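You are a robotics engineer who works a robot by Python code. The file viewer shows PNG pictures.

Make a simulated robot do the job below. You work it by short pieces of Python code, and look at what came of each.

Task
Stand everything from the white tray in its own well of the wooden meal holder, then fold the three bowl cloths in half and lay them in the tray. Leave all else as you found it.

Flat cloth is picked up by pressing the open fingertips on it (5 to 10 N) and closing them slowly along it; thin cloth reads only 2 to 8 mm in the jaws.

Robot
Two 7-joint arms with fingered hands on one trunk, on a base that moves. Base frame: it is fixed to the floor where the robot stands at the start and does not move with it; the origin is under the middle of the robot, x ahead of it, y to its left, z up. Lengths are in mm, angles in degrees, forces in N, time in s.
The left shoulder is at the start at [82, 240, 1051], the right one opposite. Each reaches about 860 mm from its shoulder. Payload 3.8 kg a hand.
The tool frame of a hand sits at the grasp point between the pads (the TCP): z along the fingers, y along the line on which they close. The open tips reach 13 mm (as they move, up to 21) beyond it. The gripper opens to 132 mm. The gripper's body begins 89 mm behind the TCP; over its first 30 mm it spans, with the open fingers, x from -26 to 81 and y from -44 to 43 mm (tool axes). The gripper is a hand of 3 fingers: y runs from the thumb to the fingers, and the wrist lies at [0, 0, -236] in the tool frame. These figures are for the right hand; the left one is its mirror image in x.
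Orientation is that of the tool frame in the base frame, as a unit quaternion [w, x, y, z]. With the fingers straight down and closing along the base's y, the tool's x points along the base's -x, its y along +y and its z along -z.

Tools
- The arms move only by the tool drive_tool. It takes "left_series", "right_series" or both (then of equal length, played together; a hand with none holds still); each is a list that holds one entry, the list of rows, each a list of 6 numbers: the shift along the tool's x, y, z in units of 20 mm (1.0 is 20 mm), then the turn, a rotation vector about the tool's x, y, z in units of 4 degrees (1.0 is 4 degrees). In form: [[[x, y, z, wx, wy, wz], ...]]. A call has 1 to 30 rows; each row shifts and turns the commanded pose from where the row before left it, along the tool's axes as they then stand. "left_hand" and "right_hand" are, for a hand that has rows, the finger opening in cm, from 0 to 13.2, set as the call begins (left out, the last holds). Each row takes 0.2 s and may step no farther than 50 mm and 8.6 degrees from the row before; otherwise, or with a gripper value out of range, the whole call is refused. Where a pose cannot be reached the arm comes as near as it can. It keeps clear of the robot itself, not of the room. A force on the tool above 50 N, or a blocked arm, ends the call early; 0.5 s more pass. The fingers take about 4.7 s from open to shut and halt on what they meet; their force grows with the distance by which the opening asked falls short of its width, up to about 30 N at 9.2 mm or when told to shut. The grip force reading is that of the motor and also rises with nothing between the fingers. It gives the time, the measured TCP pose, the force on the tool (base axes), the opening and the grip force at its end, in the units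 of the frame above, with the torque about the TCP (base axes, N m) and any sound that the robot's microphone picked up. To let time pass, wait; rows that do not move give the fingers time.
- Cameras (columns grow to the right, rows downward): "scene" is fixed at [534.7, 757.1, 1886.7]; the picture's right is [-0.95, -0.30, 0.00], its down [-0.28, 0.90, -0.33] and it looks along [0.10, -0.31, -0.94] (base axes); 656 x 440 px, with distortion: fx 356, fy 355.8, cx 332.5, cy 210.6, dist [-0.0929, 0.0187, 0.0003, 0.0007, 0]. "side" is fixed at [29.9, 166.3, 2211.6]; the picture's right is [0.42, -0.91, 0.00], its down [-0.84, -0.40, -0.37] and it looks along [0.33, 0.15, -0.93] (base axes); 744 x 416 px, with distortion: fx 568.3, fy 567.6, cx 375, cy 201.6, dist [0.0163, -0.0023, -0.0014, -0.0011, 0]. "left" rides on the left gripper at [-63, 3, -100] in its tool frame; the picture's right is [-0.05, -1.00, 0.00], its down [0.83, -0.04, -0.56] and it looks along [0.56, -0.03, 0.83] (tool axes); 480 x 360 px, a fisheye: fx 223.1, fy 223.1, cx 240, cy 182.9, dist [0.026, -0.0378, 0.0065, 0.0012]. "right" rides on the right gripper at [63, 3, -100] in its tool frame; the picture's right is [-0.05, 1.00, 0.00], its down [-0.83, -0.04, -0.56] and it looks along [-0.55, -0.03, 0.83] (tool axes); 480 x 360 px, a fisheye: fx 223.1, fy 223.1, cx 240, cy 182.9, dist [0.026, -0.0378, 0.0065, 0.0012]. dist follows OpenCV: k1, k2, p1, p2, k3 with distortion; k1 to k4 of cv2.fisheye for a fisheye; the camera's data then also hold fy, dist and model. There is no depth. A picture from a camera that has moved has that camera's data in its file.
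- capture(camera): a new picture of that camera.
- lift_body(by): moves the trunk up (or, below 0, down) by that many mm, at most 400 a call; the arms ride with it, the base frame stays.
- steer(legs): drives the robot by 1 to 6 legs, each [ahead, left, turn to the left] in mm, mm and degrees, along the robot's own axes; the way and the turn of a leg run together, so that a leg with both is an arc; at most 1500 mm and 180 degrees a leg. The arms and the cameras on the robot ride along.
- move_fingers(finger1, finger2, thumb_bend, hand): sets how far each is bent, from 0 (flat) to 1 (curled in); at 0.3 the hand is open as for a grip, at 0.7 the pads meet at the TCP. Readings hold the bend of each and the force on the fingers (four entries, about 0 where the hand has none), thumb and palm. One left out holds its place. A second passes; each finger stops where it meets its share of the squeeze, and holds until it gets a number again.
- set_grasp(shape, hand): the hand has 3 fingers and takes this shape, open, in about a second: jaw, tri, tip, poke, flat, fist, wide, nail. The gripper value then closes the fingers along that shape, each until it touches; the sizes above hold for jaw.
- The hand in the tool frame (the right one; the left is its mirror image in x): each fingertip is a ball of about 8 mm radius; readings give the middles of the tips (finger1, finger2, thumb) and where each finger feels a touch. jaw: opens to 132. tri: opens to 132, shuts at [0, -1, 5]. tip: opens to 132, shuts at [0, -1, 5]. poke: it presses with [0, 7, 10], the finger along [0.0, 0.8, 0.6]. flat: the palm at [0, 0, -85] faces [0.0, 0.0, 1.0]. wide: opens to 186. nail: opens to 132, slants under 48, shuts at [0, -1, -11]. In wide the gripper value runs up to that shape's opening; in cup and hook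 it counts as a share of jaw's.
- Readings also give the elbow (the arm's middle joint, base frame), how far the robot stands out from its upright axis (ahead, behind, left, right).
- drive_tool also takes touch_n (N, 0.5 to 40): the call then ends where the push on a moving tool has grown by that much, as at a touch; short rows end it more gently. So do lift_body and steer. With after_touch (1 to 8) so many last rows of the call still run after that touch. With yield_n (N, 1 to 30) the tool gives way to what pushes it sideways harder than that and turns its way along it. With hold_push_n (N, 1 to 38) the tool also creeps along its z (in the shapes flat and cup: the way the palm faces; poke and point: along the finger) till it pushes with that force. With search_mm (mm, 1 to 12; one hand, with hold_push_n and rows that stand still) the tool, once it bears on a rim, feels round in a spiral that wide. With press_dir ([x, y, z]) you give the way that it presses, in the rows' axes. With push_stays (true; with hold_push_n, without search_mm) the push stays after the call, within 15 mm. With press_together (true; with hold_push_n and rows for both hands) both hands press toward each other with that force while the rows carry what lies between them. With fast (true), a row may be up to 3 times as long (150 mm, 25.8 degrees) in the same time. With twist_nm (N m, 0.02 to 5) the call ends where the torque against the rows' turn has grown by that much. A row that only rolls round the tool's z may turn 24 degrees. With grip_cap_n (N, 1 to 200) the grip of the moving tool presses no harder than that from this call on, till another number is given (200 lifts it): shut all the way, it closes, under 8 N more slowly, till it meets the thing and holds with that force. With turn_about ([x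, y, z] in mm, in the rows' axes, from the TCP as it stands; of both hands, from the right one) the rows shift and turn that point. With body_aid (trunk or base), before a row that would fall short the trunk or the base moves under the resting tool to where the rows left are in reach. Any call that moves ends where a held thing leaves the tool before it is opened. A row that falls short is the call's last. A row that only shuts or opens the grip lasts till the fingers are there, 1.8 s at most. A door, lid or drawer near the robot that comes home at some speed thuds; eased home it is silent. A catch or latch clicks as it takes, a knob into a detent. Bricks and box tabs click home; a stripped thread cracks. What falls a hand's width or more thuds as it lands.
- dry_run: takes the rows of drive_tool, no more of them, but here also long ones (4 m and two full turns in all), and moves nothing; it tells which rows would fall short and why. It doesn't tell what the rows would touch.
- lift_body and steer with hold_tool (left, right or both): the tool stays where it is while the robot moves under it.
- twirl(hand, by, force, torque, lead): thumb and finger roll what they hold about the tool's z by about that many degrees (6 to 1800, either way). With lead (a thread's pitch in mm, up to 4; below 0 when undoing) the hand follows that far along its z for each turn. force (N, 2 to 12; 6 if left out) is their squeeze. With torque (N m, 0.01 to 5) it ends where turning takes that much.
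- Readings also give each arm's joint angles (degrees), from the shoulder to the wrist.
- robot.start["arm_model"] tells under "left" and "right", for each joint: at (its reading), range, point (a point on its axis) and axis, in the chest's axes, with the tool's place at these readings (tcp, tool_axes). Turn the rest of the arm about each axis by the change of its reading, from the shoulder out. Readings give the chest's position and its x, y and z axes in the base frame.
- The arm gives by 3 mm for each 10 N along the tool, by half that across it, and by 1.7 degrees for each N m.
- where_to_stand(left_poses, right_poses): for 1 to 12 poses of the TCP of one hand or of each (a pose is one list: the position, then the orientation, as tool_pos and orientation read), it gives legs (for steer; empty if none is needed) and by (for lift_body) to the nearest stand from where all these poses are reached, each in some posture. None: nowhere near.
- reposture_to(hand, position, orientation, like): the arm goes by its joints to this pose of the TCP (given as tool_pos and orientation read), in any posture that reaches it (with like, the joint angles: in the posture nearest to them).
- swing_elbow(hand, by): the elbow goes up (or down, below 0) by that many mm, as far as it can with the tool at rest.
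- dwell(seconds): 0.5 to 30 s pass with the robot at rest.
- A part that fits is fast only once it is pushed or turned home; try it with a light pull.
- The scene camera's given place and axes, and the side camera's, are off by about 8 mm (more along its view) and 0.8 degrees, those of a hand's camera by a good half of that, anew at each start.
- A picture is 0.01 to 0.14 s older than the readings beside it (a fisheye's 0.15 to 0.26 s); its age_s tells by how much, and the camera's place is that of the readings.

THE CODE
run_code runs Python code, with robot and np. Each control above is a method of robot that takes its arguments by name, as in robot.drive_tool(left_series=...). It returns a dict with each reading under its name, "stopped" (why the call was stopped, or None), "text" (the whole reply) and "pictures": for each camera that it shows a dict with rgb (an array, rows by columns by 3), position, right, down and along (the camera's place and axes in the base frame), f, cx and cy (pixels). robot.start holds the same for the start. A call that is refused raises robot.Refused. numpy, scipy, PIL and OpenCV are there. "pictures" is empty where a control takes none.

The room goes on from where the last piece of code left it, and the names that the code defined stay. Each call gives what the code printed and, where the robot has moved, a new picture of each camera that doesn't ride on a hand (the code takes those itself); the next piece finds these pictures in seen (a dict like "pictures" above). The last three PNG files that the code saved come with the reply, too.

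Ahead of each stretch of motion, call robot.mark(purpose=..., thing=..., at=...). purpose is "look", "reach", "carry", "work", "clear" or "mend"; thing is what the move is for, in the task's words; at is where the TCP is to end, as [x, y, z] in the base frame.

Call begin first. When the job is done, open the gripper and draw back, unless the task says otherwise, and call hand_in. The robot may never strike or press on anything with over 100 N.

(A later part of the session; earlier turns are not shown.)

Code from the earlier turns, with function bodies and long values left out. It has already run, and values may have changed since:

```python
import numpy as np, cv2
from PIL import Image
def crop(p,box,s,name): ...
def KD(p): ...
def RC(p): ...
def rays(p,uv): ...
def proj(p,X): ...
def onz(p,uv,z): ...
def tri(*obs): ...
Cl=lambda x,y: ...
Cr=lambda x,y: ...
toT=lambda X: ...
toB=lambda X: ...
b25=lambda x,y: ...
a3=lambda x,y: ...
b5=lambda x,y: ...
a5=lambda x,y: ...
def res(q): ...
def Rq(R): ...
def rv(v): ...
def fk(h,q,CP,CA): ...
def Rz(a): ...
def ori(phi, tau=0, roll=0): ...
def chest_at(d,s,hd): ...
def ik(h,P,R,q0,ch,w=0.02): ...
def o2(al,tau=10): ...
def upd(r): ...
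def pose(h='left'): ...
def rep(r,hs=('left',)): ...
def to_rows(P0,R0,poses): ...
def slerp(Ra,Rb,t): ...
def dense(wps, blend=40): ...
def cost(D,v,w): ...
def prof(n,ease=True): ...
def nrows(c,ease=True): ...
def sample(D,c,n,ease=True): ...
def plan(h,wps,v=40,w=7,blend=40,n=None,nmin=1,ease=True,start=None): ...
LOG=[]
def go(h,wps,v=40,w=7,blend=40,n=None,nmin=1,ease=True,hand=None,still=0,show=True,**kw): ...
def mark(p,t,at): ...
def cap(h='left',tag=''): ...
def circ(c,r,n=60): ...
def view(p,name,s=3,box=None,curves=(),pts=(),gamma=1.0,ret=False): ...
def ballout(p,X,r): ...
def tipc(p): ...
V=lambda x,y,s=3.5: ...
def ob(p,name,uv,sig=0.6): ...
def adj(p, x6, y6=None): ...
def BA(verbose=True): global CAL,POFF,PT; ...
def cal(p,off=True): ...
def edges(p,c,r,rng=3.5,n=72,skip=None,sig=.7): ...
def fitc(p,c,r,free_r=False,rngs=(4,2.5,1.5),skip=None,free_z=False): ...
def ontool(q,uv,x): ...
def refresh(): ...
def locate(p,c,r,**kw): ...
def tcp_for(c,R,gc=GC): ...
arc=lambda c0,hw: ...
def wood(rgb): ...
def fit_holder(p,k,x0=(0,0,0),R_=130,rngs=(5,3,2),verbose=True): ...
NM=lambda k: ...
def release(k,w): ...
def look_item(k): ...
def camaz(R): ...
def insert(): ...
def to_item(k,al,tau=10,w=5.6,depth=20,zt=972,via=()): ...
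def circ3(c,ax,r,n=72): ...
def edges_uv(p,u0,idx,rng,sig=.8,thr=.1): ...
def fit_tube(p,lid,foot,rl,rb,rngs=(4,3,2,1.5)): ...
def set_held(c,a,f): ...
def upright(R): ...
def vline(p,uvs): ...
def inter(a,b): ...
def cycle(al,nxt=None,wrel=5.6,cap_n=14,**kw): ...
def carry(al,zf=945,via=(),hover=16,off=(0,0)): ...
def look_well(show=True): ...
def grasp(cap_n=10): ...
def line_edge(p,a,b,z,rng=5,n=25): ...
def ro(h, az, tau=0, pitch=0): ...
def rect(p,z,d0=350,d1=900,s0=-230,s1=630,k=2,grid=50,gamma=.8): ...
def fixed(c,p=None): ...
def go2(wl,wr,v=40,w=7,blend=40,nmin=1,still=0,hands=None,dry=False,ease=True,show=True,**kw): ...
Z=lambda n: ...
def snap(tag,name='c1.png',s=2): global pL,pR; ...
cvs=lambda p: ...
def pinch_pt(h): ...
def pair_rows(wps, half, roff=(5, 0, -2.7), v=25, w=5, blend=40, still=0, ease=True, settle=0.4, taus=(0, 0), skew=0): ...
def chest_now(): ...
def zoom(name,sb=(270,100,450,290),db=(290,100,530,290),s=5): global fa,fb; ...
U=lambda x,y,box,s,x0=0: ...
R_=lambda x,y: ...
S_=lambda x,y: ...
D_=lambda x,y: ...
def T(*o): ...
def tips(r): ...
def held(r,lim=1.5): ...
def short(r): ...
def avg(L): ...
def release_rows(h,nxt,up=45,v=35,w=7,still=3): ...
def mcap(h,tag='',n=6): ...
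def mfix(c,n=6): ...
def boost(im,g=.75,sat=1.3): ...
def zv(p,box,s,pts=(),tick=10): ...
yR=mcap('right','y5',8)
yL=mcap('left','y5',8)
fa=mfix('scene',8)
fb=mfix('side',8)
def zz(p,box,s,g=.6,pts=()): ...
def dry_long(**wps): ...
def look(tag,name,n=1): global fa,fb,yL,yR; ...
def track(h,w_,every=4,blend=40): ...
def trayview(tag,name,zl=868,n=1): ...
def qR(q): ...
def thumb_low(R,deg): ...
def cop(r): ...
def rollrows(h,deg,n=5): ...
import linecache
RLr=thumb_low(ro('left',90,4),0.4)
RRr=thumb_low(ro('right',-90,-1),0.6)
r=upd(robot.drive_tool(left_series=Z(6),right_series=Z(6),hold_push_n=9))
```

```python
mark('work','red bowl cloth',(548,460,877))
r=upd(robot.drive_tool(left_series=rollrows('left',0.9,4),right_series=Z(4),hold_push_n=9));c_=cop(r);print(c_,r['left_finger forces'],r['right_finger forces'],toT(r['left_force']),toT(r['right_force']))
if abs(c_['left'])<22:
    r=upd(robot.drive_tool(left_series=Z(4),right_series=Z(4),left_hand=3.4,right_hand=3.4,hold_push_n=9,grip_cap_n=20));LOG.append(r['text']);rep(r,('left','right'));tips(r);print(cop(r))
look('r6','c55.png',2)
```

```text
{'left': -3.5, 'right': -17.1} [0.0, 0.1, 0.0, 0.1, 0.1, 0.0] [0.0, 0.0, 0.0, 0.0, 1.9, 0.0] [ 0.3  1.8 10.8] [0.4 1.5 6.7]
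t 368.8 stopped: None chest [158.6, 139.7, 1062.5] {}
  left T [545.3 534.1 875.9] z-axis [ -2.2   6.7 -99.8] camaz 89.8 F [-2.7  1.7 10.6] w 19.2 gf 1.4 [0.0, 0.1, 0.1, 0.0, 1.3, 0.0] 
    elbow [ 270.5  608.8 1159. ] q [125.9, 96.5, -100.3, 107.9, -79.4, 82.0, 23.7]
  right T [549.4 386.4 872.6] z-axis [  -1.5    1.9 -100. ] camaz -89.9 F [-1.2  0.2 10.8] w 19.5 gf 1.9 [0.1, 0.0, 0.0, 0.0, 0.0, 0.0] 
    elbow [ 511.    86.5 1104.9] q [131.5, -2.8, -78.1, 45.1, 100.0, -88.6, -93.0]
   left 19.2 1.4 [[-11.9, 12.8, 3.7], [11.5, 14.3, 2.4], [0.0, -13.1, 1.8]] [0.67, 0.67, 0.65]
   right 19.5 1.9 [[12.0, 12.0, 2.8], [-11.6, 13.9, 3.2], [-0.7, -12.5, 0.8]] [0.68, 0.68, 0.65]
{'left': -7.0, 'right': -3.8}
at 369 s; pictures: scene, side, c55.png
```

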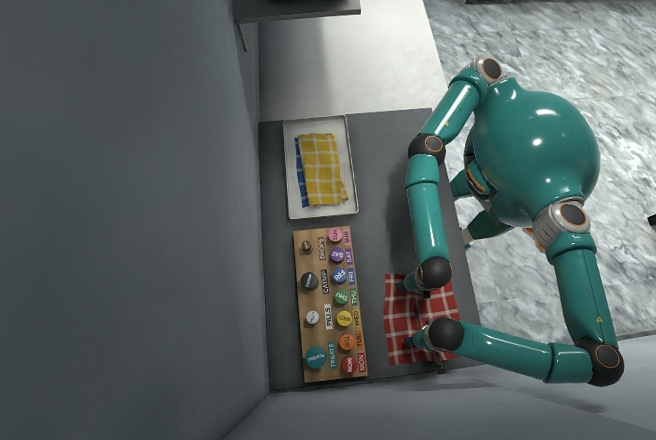

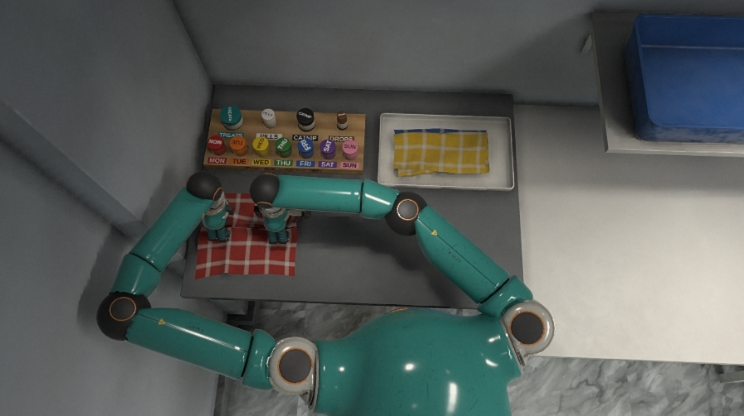

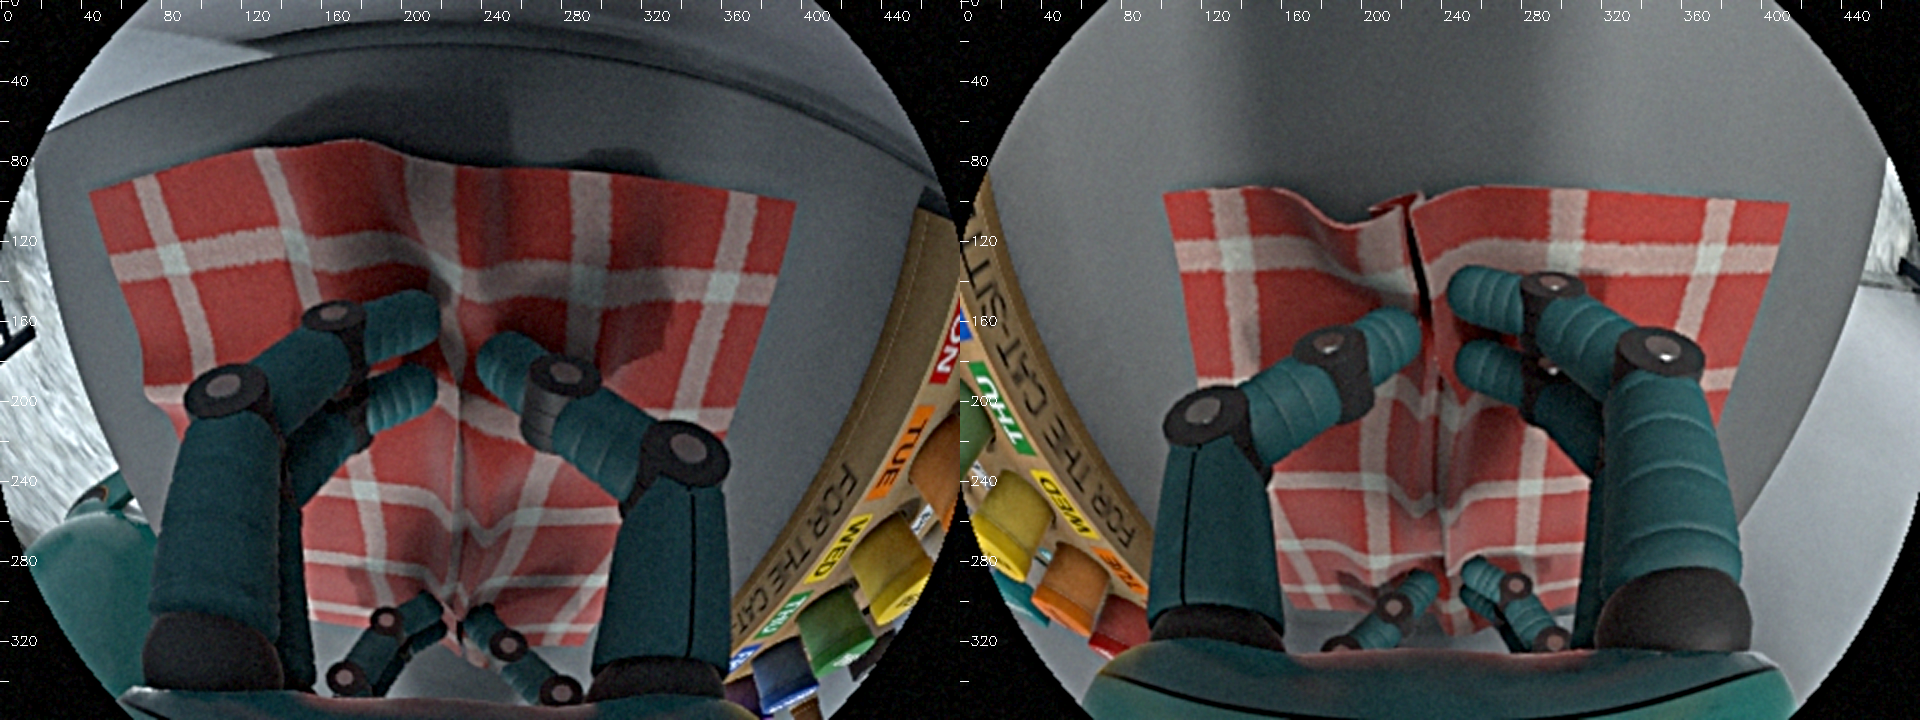

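```python
look('r7','c55.png',6)
Image.fromarray(np.hstack([zz(yL,(150,55,310,335),4,g=.7),zz(yR,(150,70,310,350),4,g=.7)])).save('c56.png')
Image.fromarray(np.hstack([zz(yL,(175,110,285,230),8,g=.6),zz(yR,(175,85,285,205),8,g=.6)])).save('c57.png')
Image.fromarray(np.hstack([zv(fa,(370,260,480,380),8),zv(fb,(190,180,310,300),8)])).save('c58.png')
```

```text
at 369 s; pictures: c56.png, c57.png, c58.png
```

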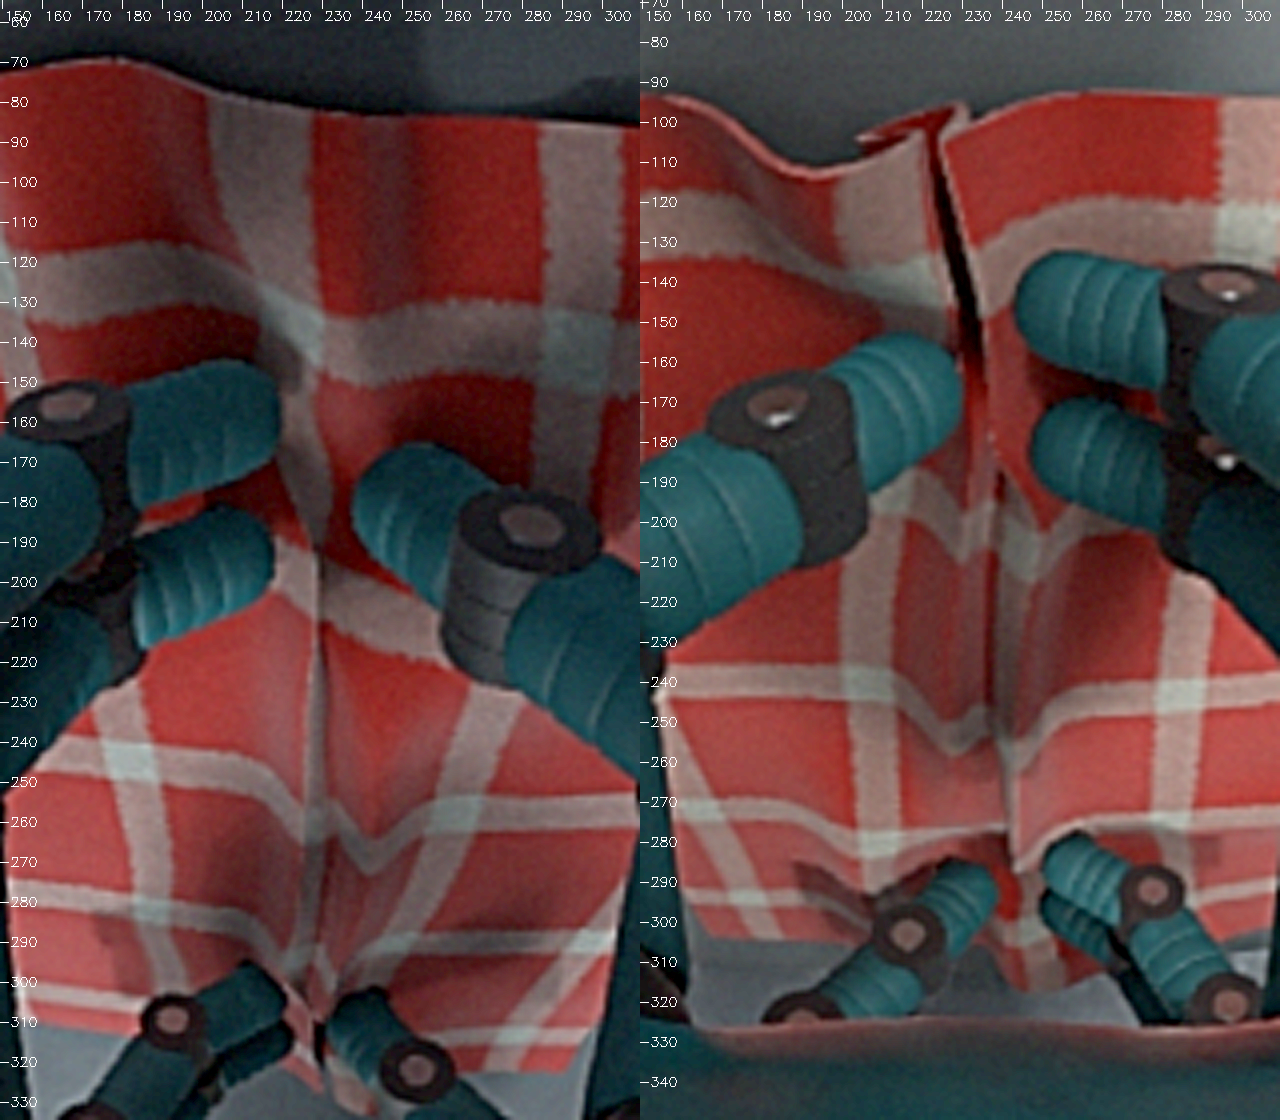

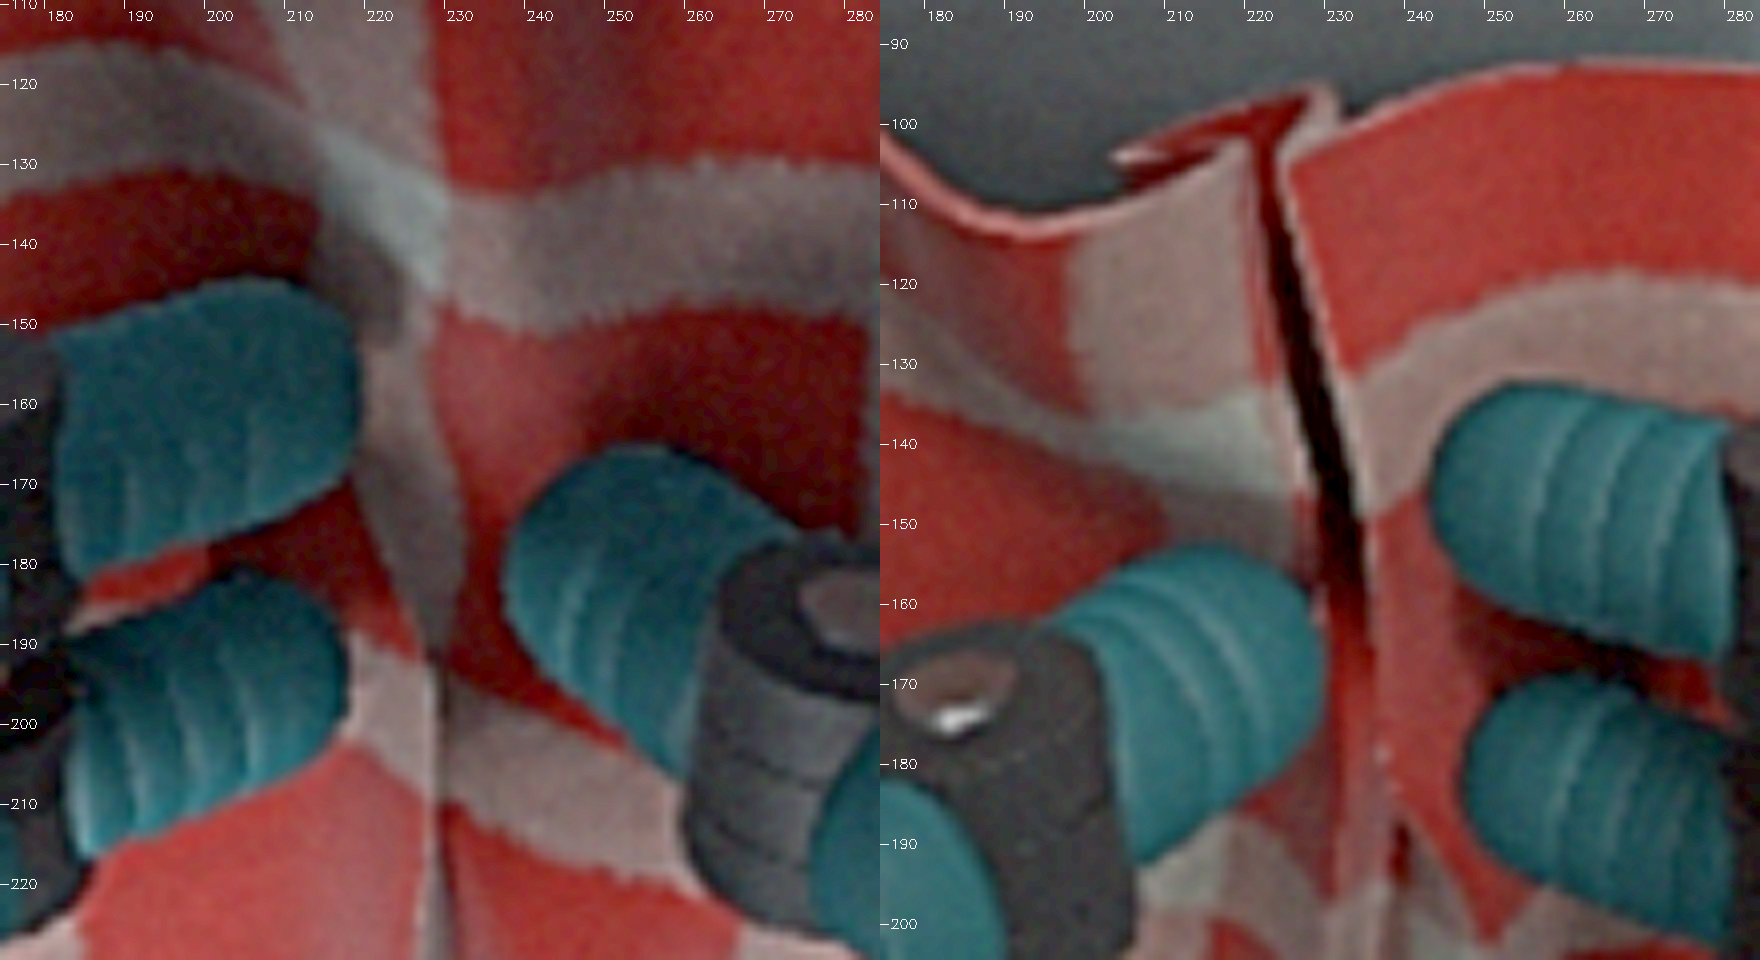

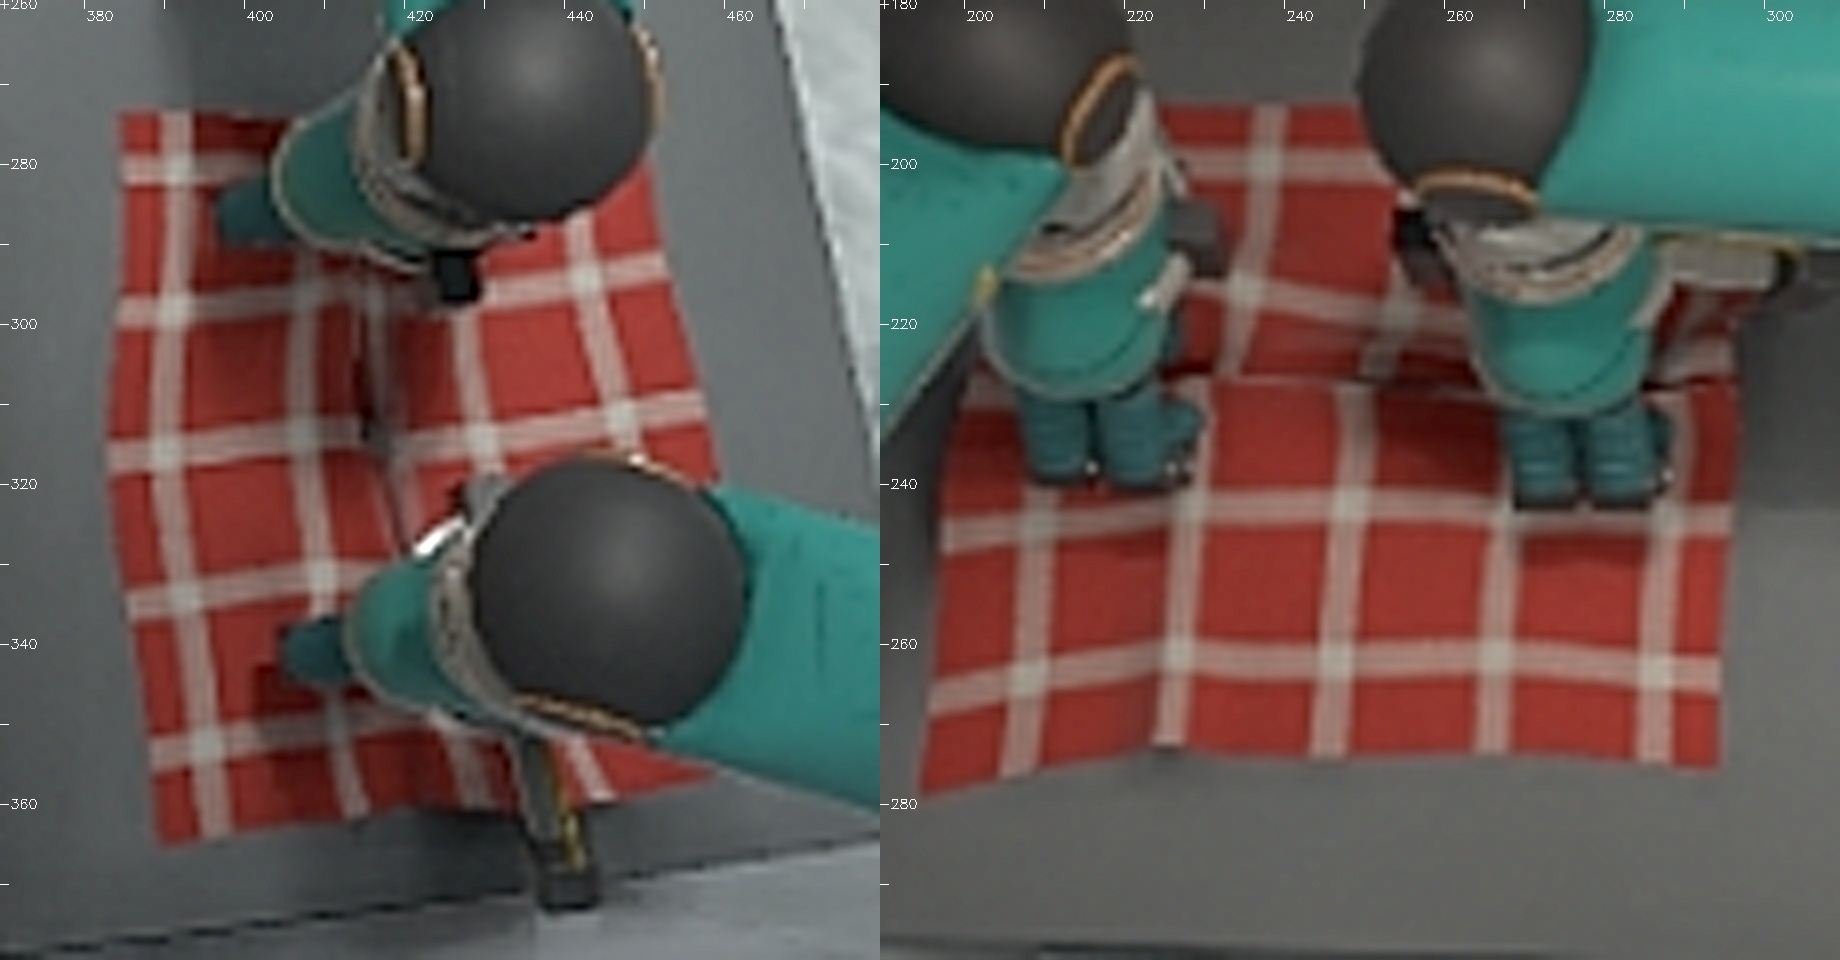

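```python
def shift_rows(h,dT,n,still=1):
    P,R=pose(h);v=R.T@toB(np.array(dT,float))/20/n;return [[[*map(float,v),0,0,0]]*n+[[0.]*6]*still]
mark('mend','red bowl cloth',(560,460,875))
r=upd(robot.drive_tool(left_series=shift_rows('left',(12,0,0),5,2),right_series=shift_rows('right',(12,0,0),5,2),left_hand=4.2,right_hand=4.2,hold_push_n=7,grip_cap_n=200));LOG.append(r['text']);rep(r,('left','right'));tips(r);print(cop(r))
look('r8','c59.png',4)
Image.fromarray(np.hstack([zz(yL,(130,55,330,335),4,g=.7),zz(yR,(130,70,330,350),4,g=.7)])).save('c60.png')
```

```text
t 370.9 stopped: None chest [158.8, 140.2, 1062.3] {}
  left T [556.5 533.9 877.1] z-axis [ -2.3   6.8 -99.7] camaz 89.7 F [-3.3  0.7  5.4] w 38.4 gf 4.3 [0.1, 0.9, 0.0, 0.1, 0.0, 0.0] 
    elbow [ 281.5  606.2 1159.1] q [125.7, 94.7, -99.8, 105.6, -78.9, 82.4, 23.2]
  right T [561.4 386.  872.4] z-axis [  -1.5    1.6 -100. ] camaz -89.9 F [-1.2  0.7  3.2] w 27.5 gf 5.6 [0.0, 0.1, 0.1, 0.1, 0.1, 0.0] 
    elbow [ 508.7   89.6 1104. ] q [131.4, -3.4, -77.9, 41.7, 99.7, -89.3, -95.6]
   left 38.4 4.3 [[-11.8, 23.2, 3.2], [12.2, 31.0, 4.8], [0.6, -23.9, 1.2]] [0.61, 0.56, 0.6]
   right 27.5 5.6 [[12.5, 16.6, 2.4], [-12.5, 17.2, 3.4], [-0.1, -13.3, -0.5]] [0.66, 0.66, 0.63]
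{'left': -36.2, 'right': -26.7}
at 371 s; pictures: scene, side, c59.png, c60.png
```

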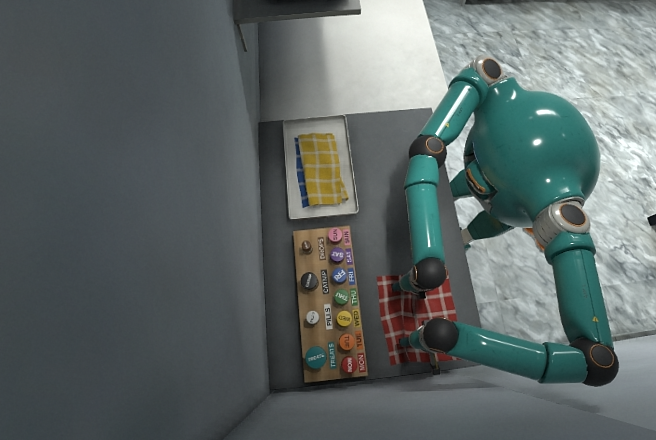

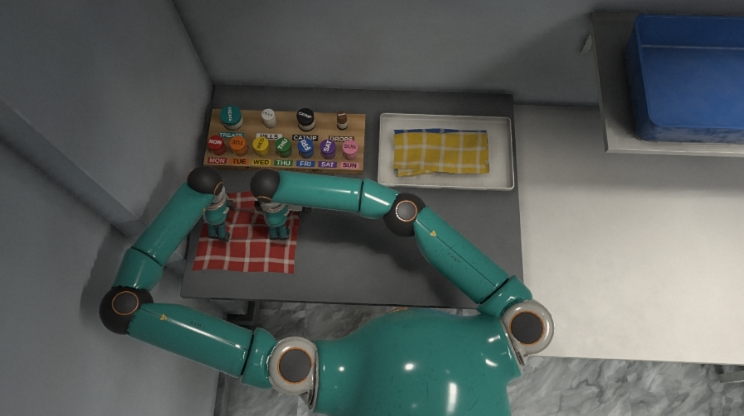

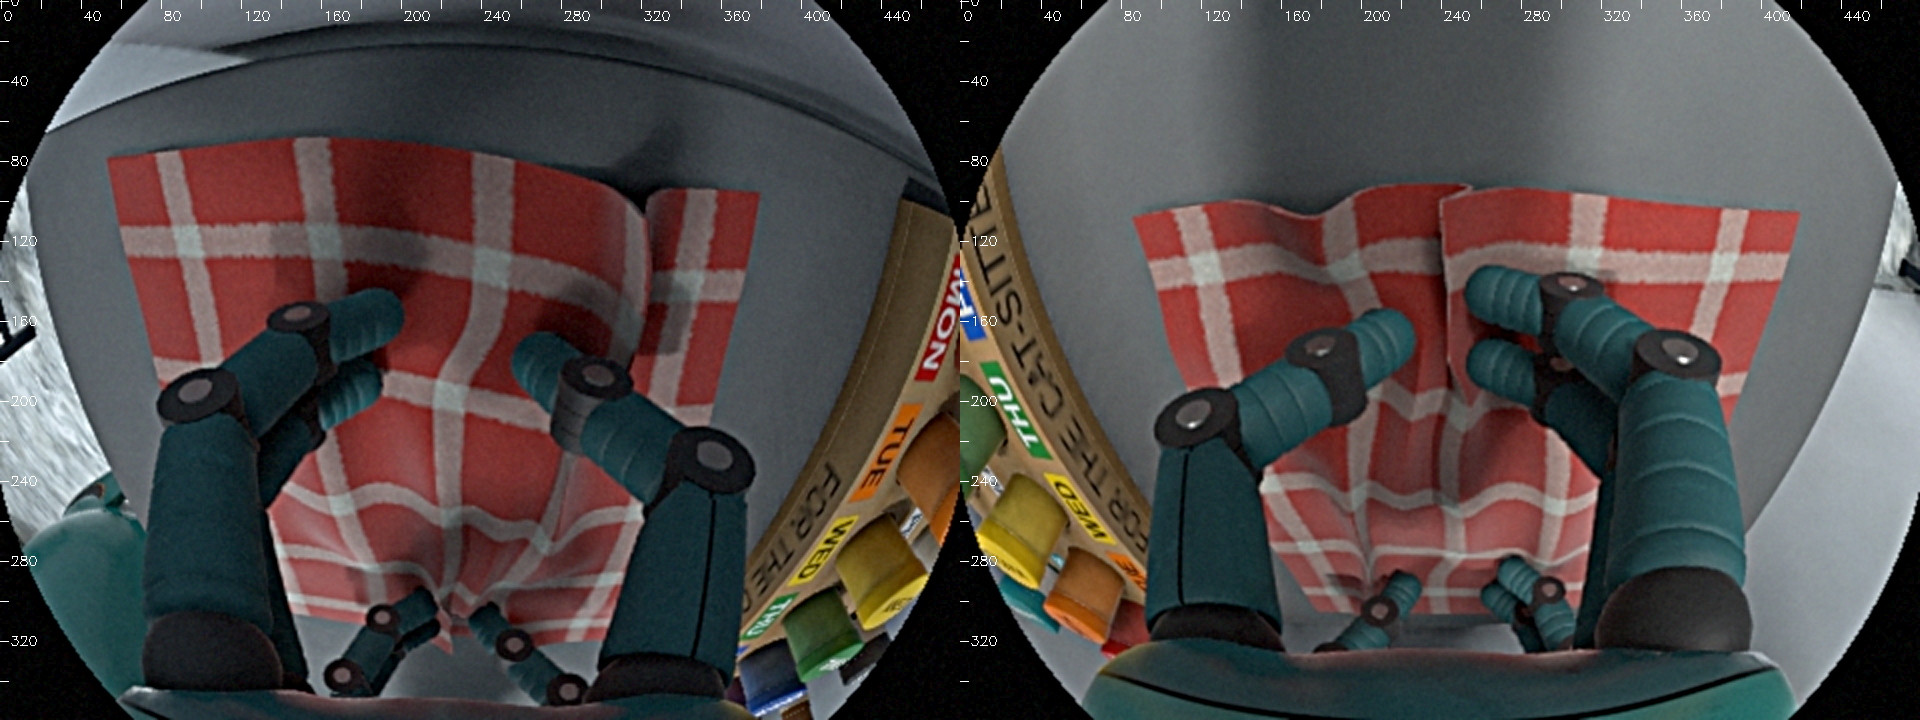

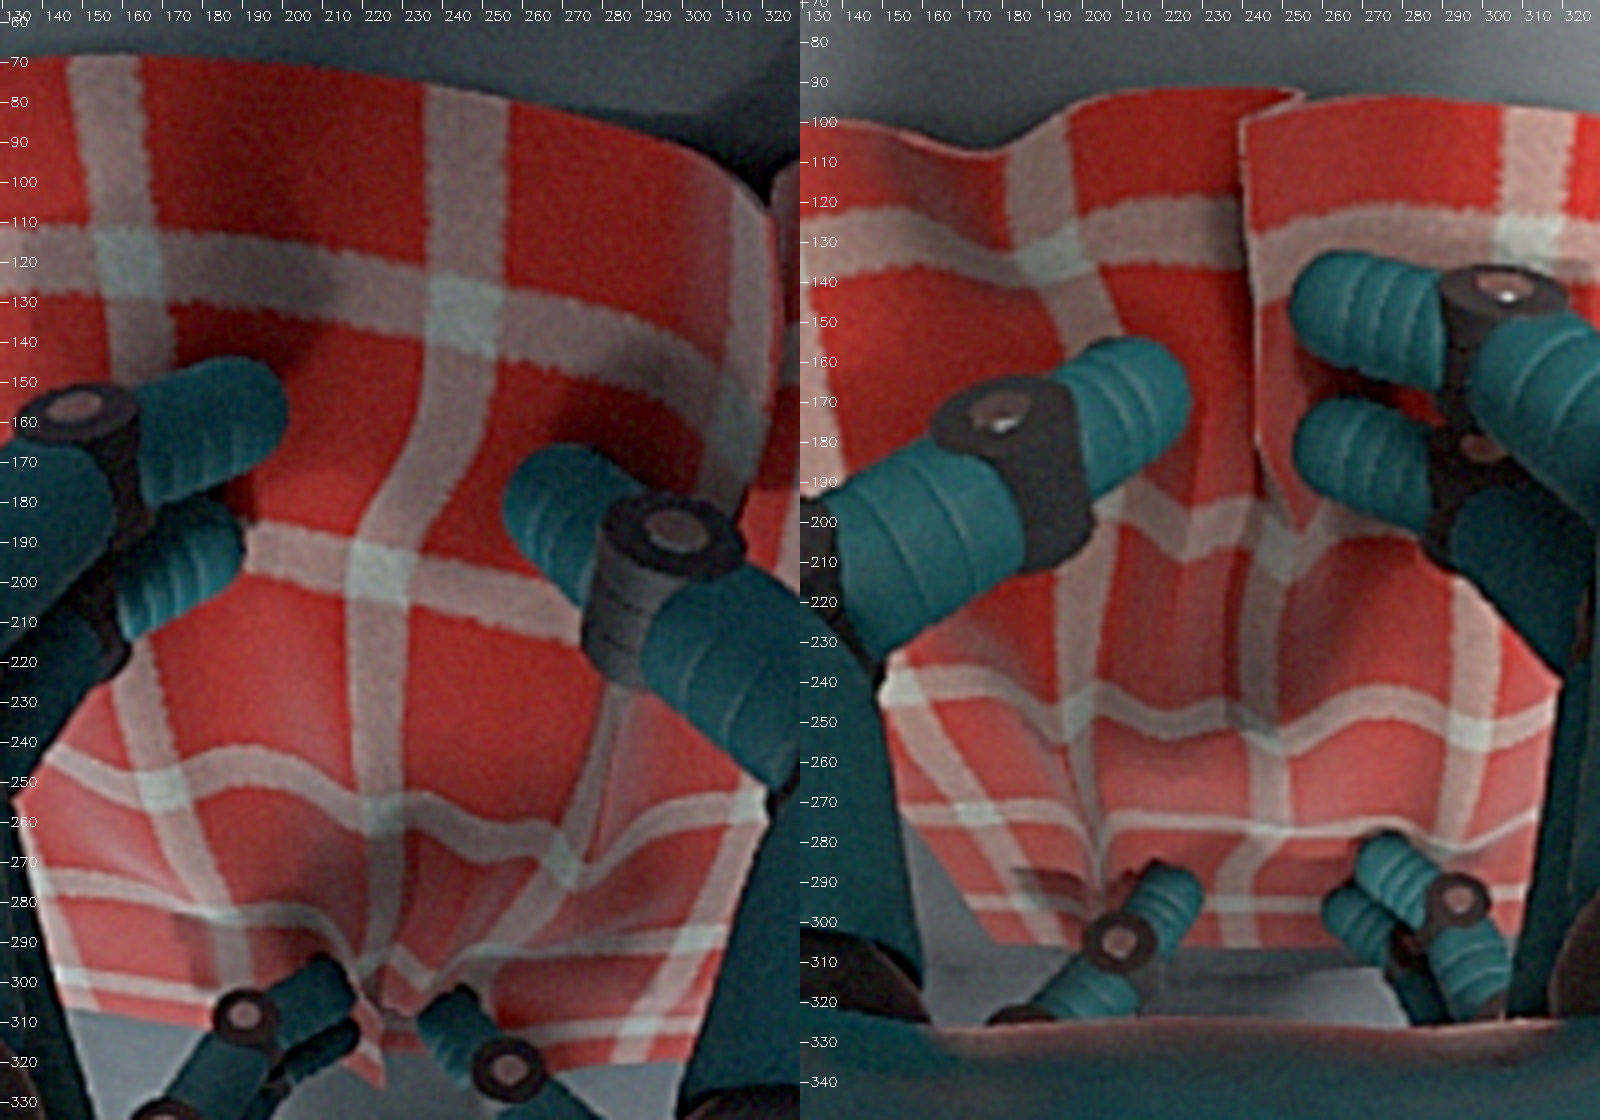

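```python
Pl,Rl=pose('left');Pr,Rr=pose('right')
pr=[(toB((559,386,877.0)),Rr),(toB((556,386,877.6)),Rr),(toB((553,386,877.6)),Rr)]
pl=[(toB((556.5,534,886)),Rl),(toB((556,533,897)),Rl),(toB((555,531,907)),Rl)]
mark('mend','red bowl cloth',(553,386,877))
r=upd(robot.drive_tool(left_series=[to_rows(Pl,Rl,pl)+[[0.]*6]*6],right_series=[to_rows(Pr,Rr,pr)+[[0.]*6]*6],right_hand=0,grip_cap_n=11));LOG.append(r['text']);rep(r,('left','right'));tips(r)
look('r9','c61.png',3)
Image.fromarray(np.hstack([zz(yL,(130,55,330,335),4,g=.7),zz(yR,(130,70,330,350),4,g=.7)])).save('c62.png')
```

```text
t 373.1 stopped: None chest [159.3, 140.7, 1062.4] {}
  left T [556.8 531.3 904.7] z-axis [ -2.    6.6 -99.8] camaz 90.0 F [ 0.  -0.2 -0.8] w 42.6 gf 0.1 [0.1, 0.0, 0.0, 0.1, 0.0, 0.0] 
    elbow [ 277.8  605.6 1165. ] q [127.9, 95.2, -97.5, 105.3, -77.4, 86.4, 23.2]
  right T [554.9 385.8 877. ] z-axis [  -1.4    1.4 -100. ] camaz -89.9 F [-0.2  0.2  1.8] w 6.7 gf 11.0 [0.0, 0.0, 0.1, 0.0, 0.1, 0.1] 
    elbow [ 510.4   87.7 1107. ] q [131.7, -2.9, -77.4, 43.9, 99.6, -89.6, -93.9]
   left 42.6 0.1 [[-11.4, 29.0, 4.7], [12.4, 28.4, 5.0], [0.5, -29.6, 3.1]] [0.57, 0.57, 0.57]
   right 6.7 11.0 [[12.1, 7.9, 3.9], [-11.9, 9.1, 4.1], [0.1, -7.0, 2.4]] [0.7, 0.7, 0.69]
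at 373 s; pictures: scene, side, c61.png, c62.png
```

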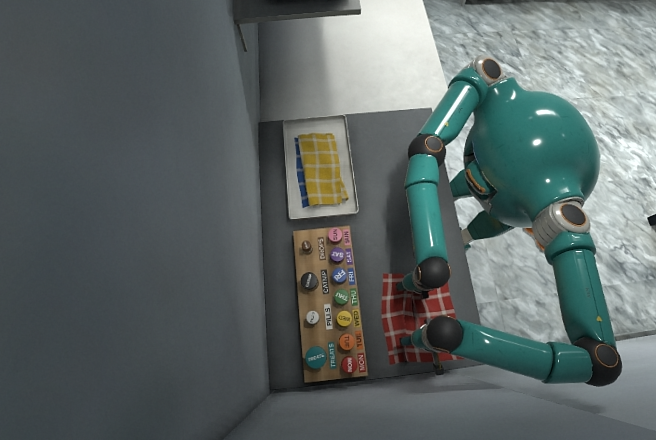

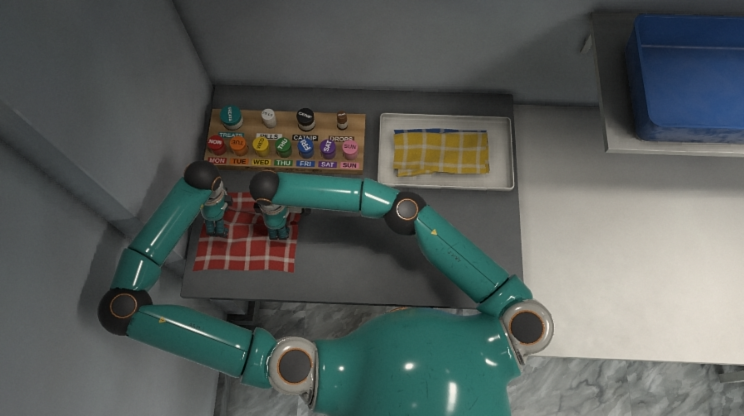

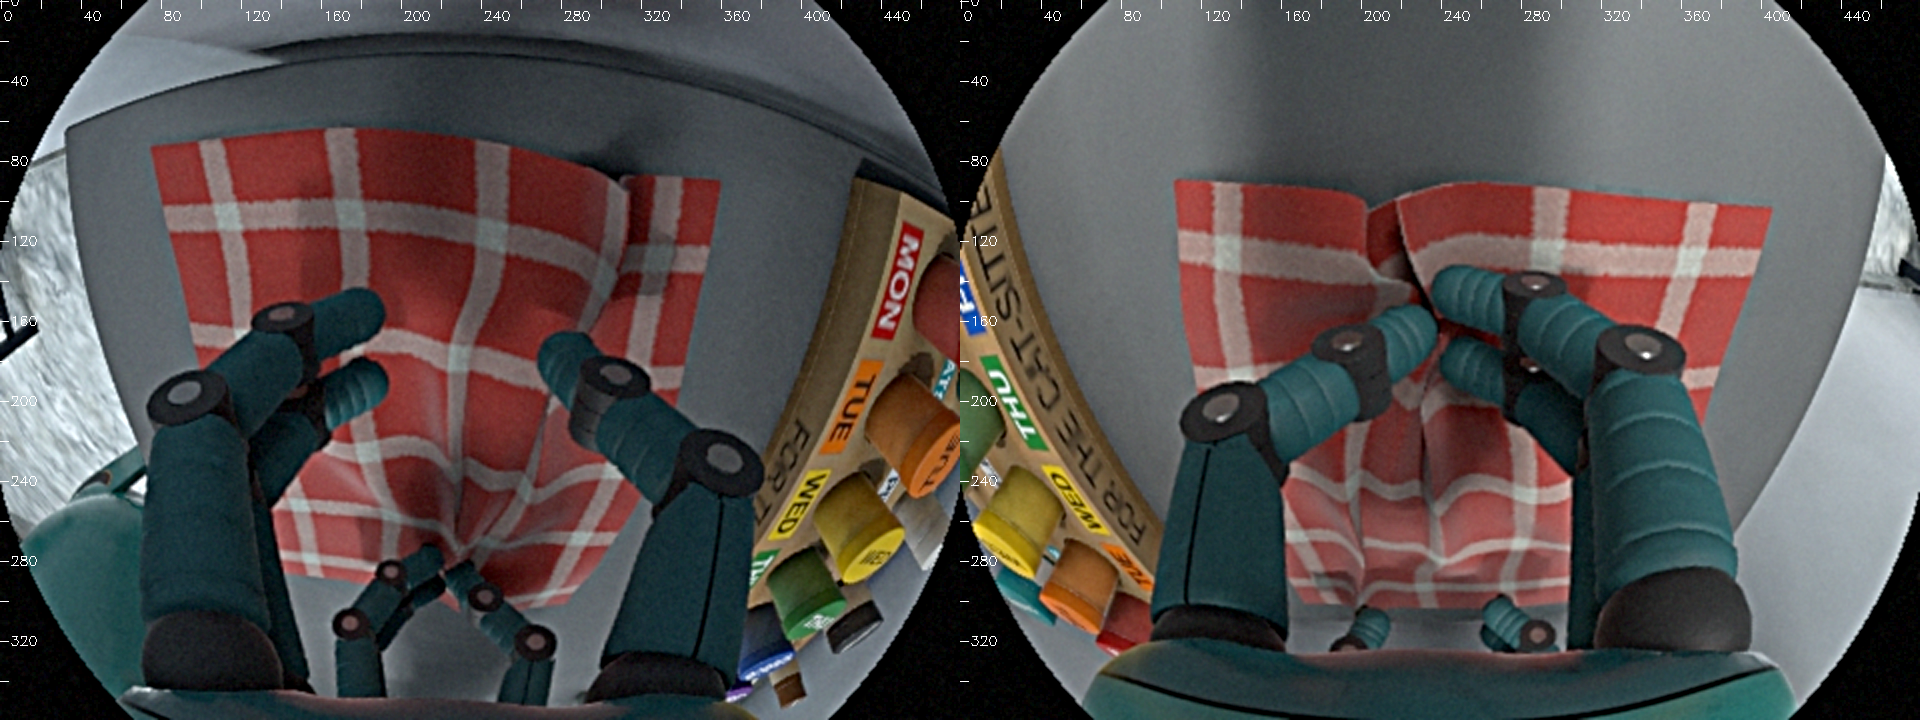

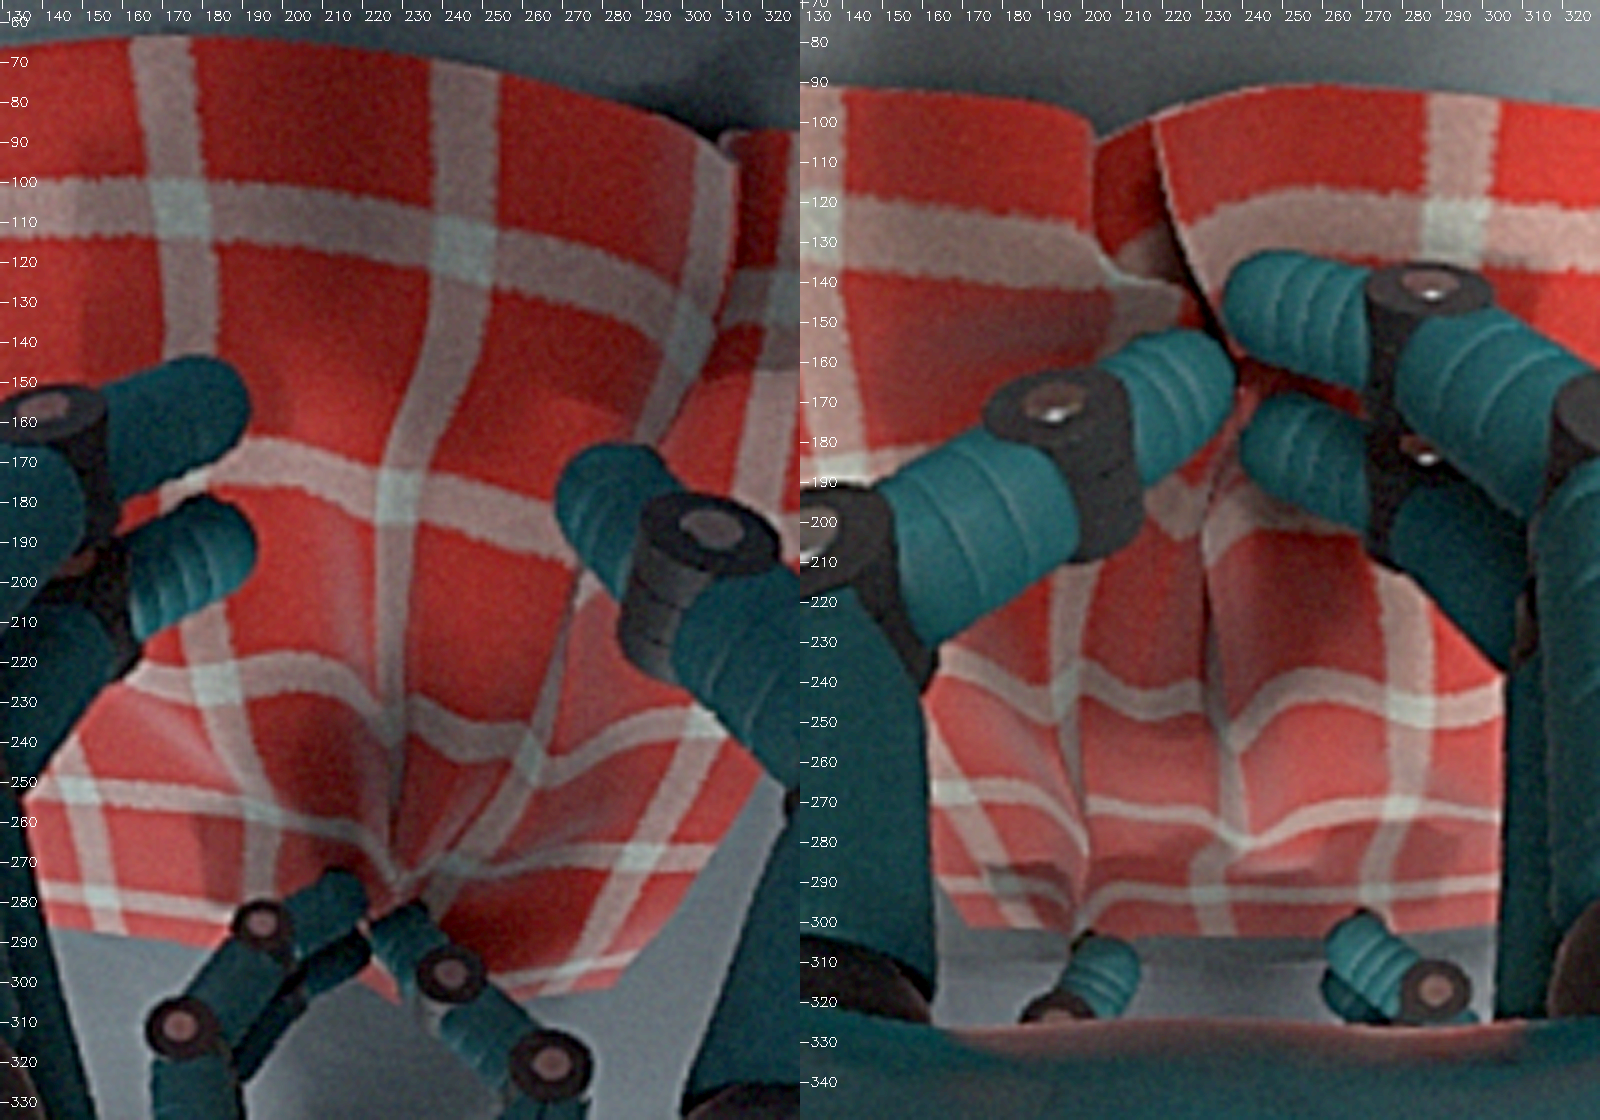

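```python
RR2=ro('right',-90,0,12);RL2=ro('left',100,-50)
wr=[((555,378,940),ro('right',-90,-2)),((570,230,1090),ro('right',-90,0,5)),((600,-10,1190),RR2)]
wl=[((557,520,975),ro('left',90,3)),((590,400,1030),ro('left',94,-15)),((600,185,1030),RL2)]
go2(wl,wr,v=26,w=6,dry=True);track('left',wl,2);track('right',wr,3)
```

```text
23 every row is in reach
left fingertips at the last pose, as now bent (base frame): [[453.0, 392.0, 1016.0], [461.0, 379.0, 1034.0], [506.0, 419.0, 1026.0]]
right fingertips at the last pose, as now bent (base frame): [[553.0, 213.0, 1183.0], [543.0, 235.0, 1183.0], [562.0, 230.0, 1188.0]]
left [556.8 531.3 904.7] elbow [ 277.1  605.7 1164.7] wrist [ 561.4  515.8 1140.5] 0.0 [127.9  95.3 -97.5 105.3 -77.4  86.3  23.3]
left [556.9 528.  925.2] elbow [ 275.4  604.8 1169. ] wrist [ 560.1  513.4 1161.1] 0.0 [129.9  95.5 -96.3 104.9 -76.2  89.   23.3]
left [558.  518.9 959.2] elbow [ 275.7  602.2 1176.5] wrist [ 559.   508.2 1195.3] 0.0 [133.2  95.2 -94.3 103.7 -73.5  93.1  23.8]
left [566.7 484.7 991.2] elbow [ 287.7  595.8 1185.3] wrist [ 565.9  494.2 1227.3] 0.0 [135.8  92.6 -92.  101.2 -67.4  95.   26.8]
left [ 575.8  451.8 1006.3] elbow [ 299.7  590.  1190.1] wrist [ 573.9  481.5 1240.7] 0.0 [136.6  90.2 -90.6  99.6 -62.3  94.   29.9]
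left [ 585.9  411.2 1022.8] elbow [ 312.9  583.1 1194.7] wrist [ 581.9  465.8 1252.7] 0.0 [137.2  87.4 -89.1  98.2 -56.6  91.7  33.6]
left [ 591.9  360.  1030. ] elbow [ 321.1  579.7 1194.5] wrist [ 583.   446.3 1249.9] 0.0 [136.3  85.9 -87.6 100.  -50.6  85.1  37.9]
left [ 597.3  243.3 1030. ] elbow [ 337.4  576.6 1183.5] wrist [ 573.7  395.1 1209.7] 0.0 [131.4  83.3 -84.8 109.3 -41.7  62.   44.9]
left [ 600.  185. 1030.] elbow [ 353.6  571.3 1174.6] wrist [ 568.5  363.3 1181.9] 0.0 [128.1  80.4 -83.6 113.9 -39.5  48.3  47.1]
right [554.9 385.8 877. ] elbow [ 509.9   87.4 1106.9] wrist [ 558.3  382.6 1113.3] 0.0 [131.7  -2.9 -77.4  43.9  99.6 -89.6 -93.9]
right [554.9 382.9 900.3] elbow [ 513.    82.4 1120.3] wrist [ 557.1  377.9 1136.6] 0.0 [133.6  -1.2 -76.2  45.7 100.4 -90.9 -93. ]
right [557.8 350.  968.4] elbow [ 533.8   48.1 1161.4] wrist [ 554.   343.4 1204.6] 0.0 [137.9   7.9 -73.1  56.8 102.9 -95.4 -88.5]
right [ 567.2  258.  1061.6] elbow [ 559.8  -31.2 1216. ] wrist [ 550.5  256.6 1297.3] 0.0 [ 142.5   24.7  -68.5   74.3  107.9 -103.8  -83.7]
right [ 574.6  193.3 1105.3] elbow [ 567.   -87.  1237.6] wrist [ 549.6  193.5 1340.3] 0.0 [ 144.1   35.1  -65.8   83.1  111.  -108.4  -83. ]
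right [ 600.  -10. 1190.] elbow [ 511.8 -272.9 1284.1] wrist [ 550.9   -9.9 1421.2] 0.0 [ 158.    69.1  -76.3   98.4  121.7 -112.   -98.9]
right [ 600.  -10. 1190.] elbow [ 511.8 -272.9 1284.1] wrist [ 550.9   -9.9 1421.2] 0.0 [ 158.    69.1  -76.3   98.4  121.7 -112.   -98.9]
at 373 s; pictures: scene, side
```

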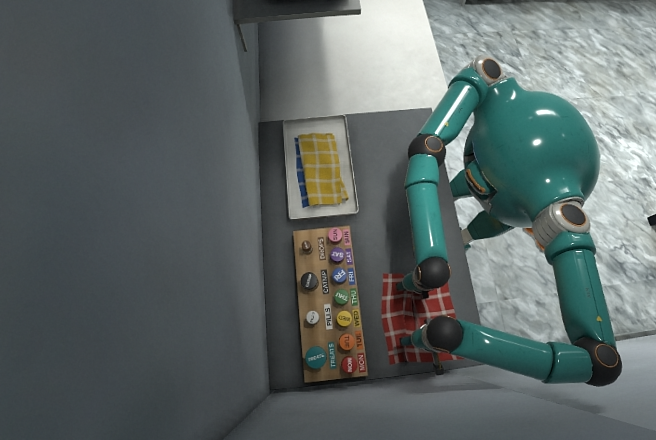

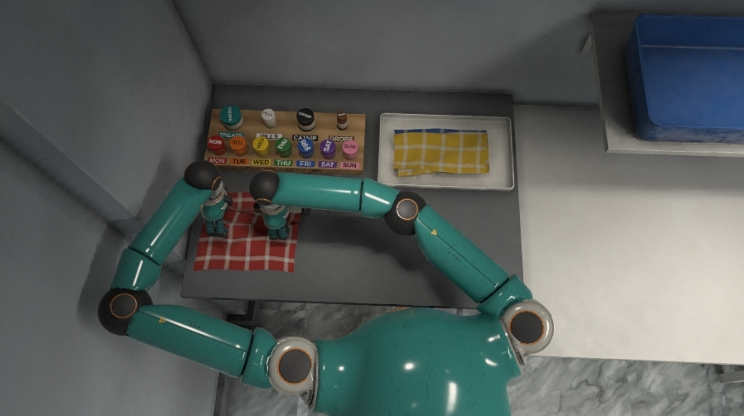

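```python
mark('mend','red bowl cloth',(600,-10,1190))
r=go2(wl,wr,v=26,w=6,still=3);tips(r)
look('r10','c63.png',1)
look('r10','c63.png',3)
Image.fromarray(np.hstack([zv(fa,(330,70,480,220),6),zv(fb,(370,100,520,250),6)])).save('c64.png')
```

```text
t 378.7 stopped: None chest [159.6, 140.7, 1063.1] {}
  left T [ 599.6  183.8 1028.2] z-axis [ 13.2 -75.  -64.8] camaz 100.1 F [ 0.1  1.  -0.4] w 42.6 gf 0.2 [0.0, 0.1, 0.0, 0.0, 0.0, 0.1] 
    elbow [ 355.3  570.4 1175.2] q [128.1, 80.1, -83.7, 114.0, -40.0, 48.3, 47.6]
  right T [ 599.5   -9.4 1188.4] z-axis [ 20.7  -0.3 -97.8] camaz -89.8 F [-0.   0.4 -0.4] w 0.0 gf 11.3 [0.0, 0.1, 0.1, 0.0, 0.0, 0.0] 
    elbow [ 526.4 -267.1 1270.8] q [152.5, 67.9, -68.5, 98.7, 119.7, -115.4, -96.6]
   left 42.6 0.2 [[-11.4, 29.0, 4.7], [12.4, 28.4, 5.0], [0.5, -29.6, 3.1]] [0.57, 0.57, 0.57]
   right 0.0 11.3 [[12.0, 7.1, 4.9], [-12.2, 2.7, 2.5], [-0.1, -5.4, 3.0]] [0.7, 0.72, 0.72]
at 385 s; pictures: scene, side, c63.png, c64.png
```

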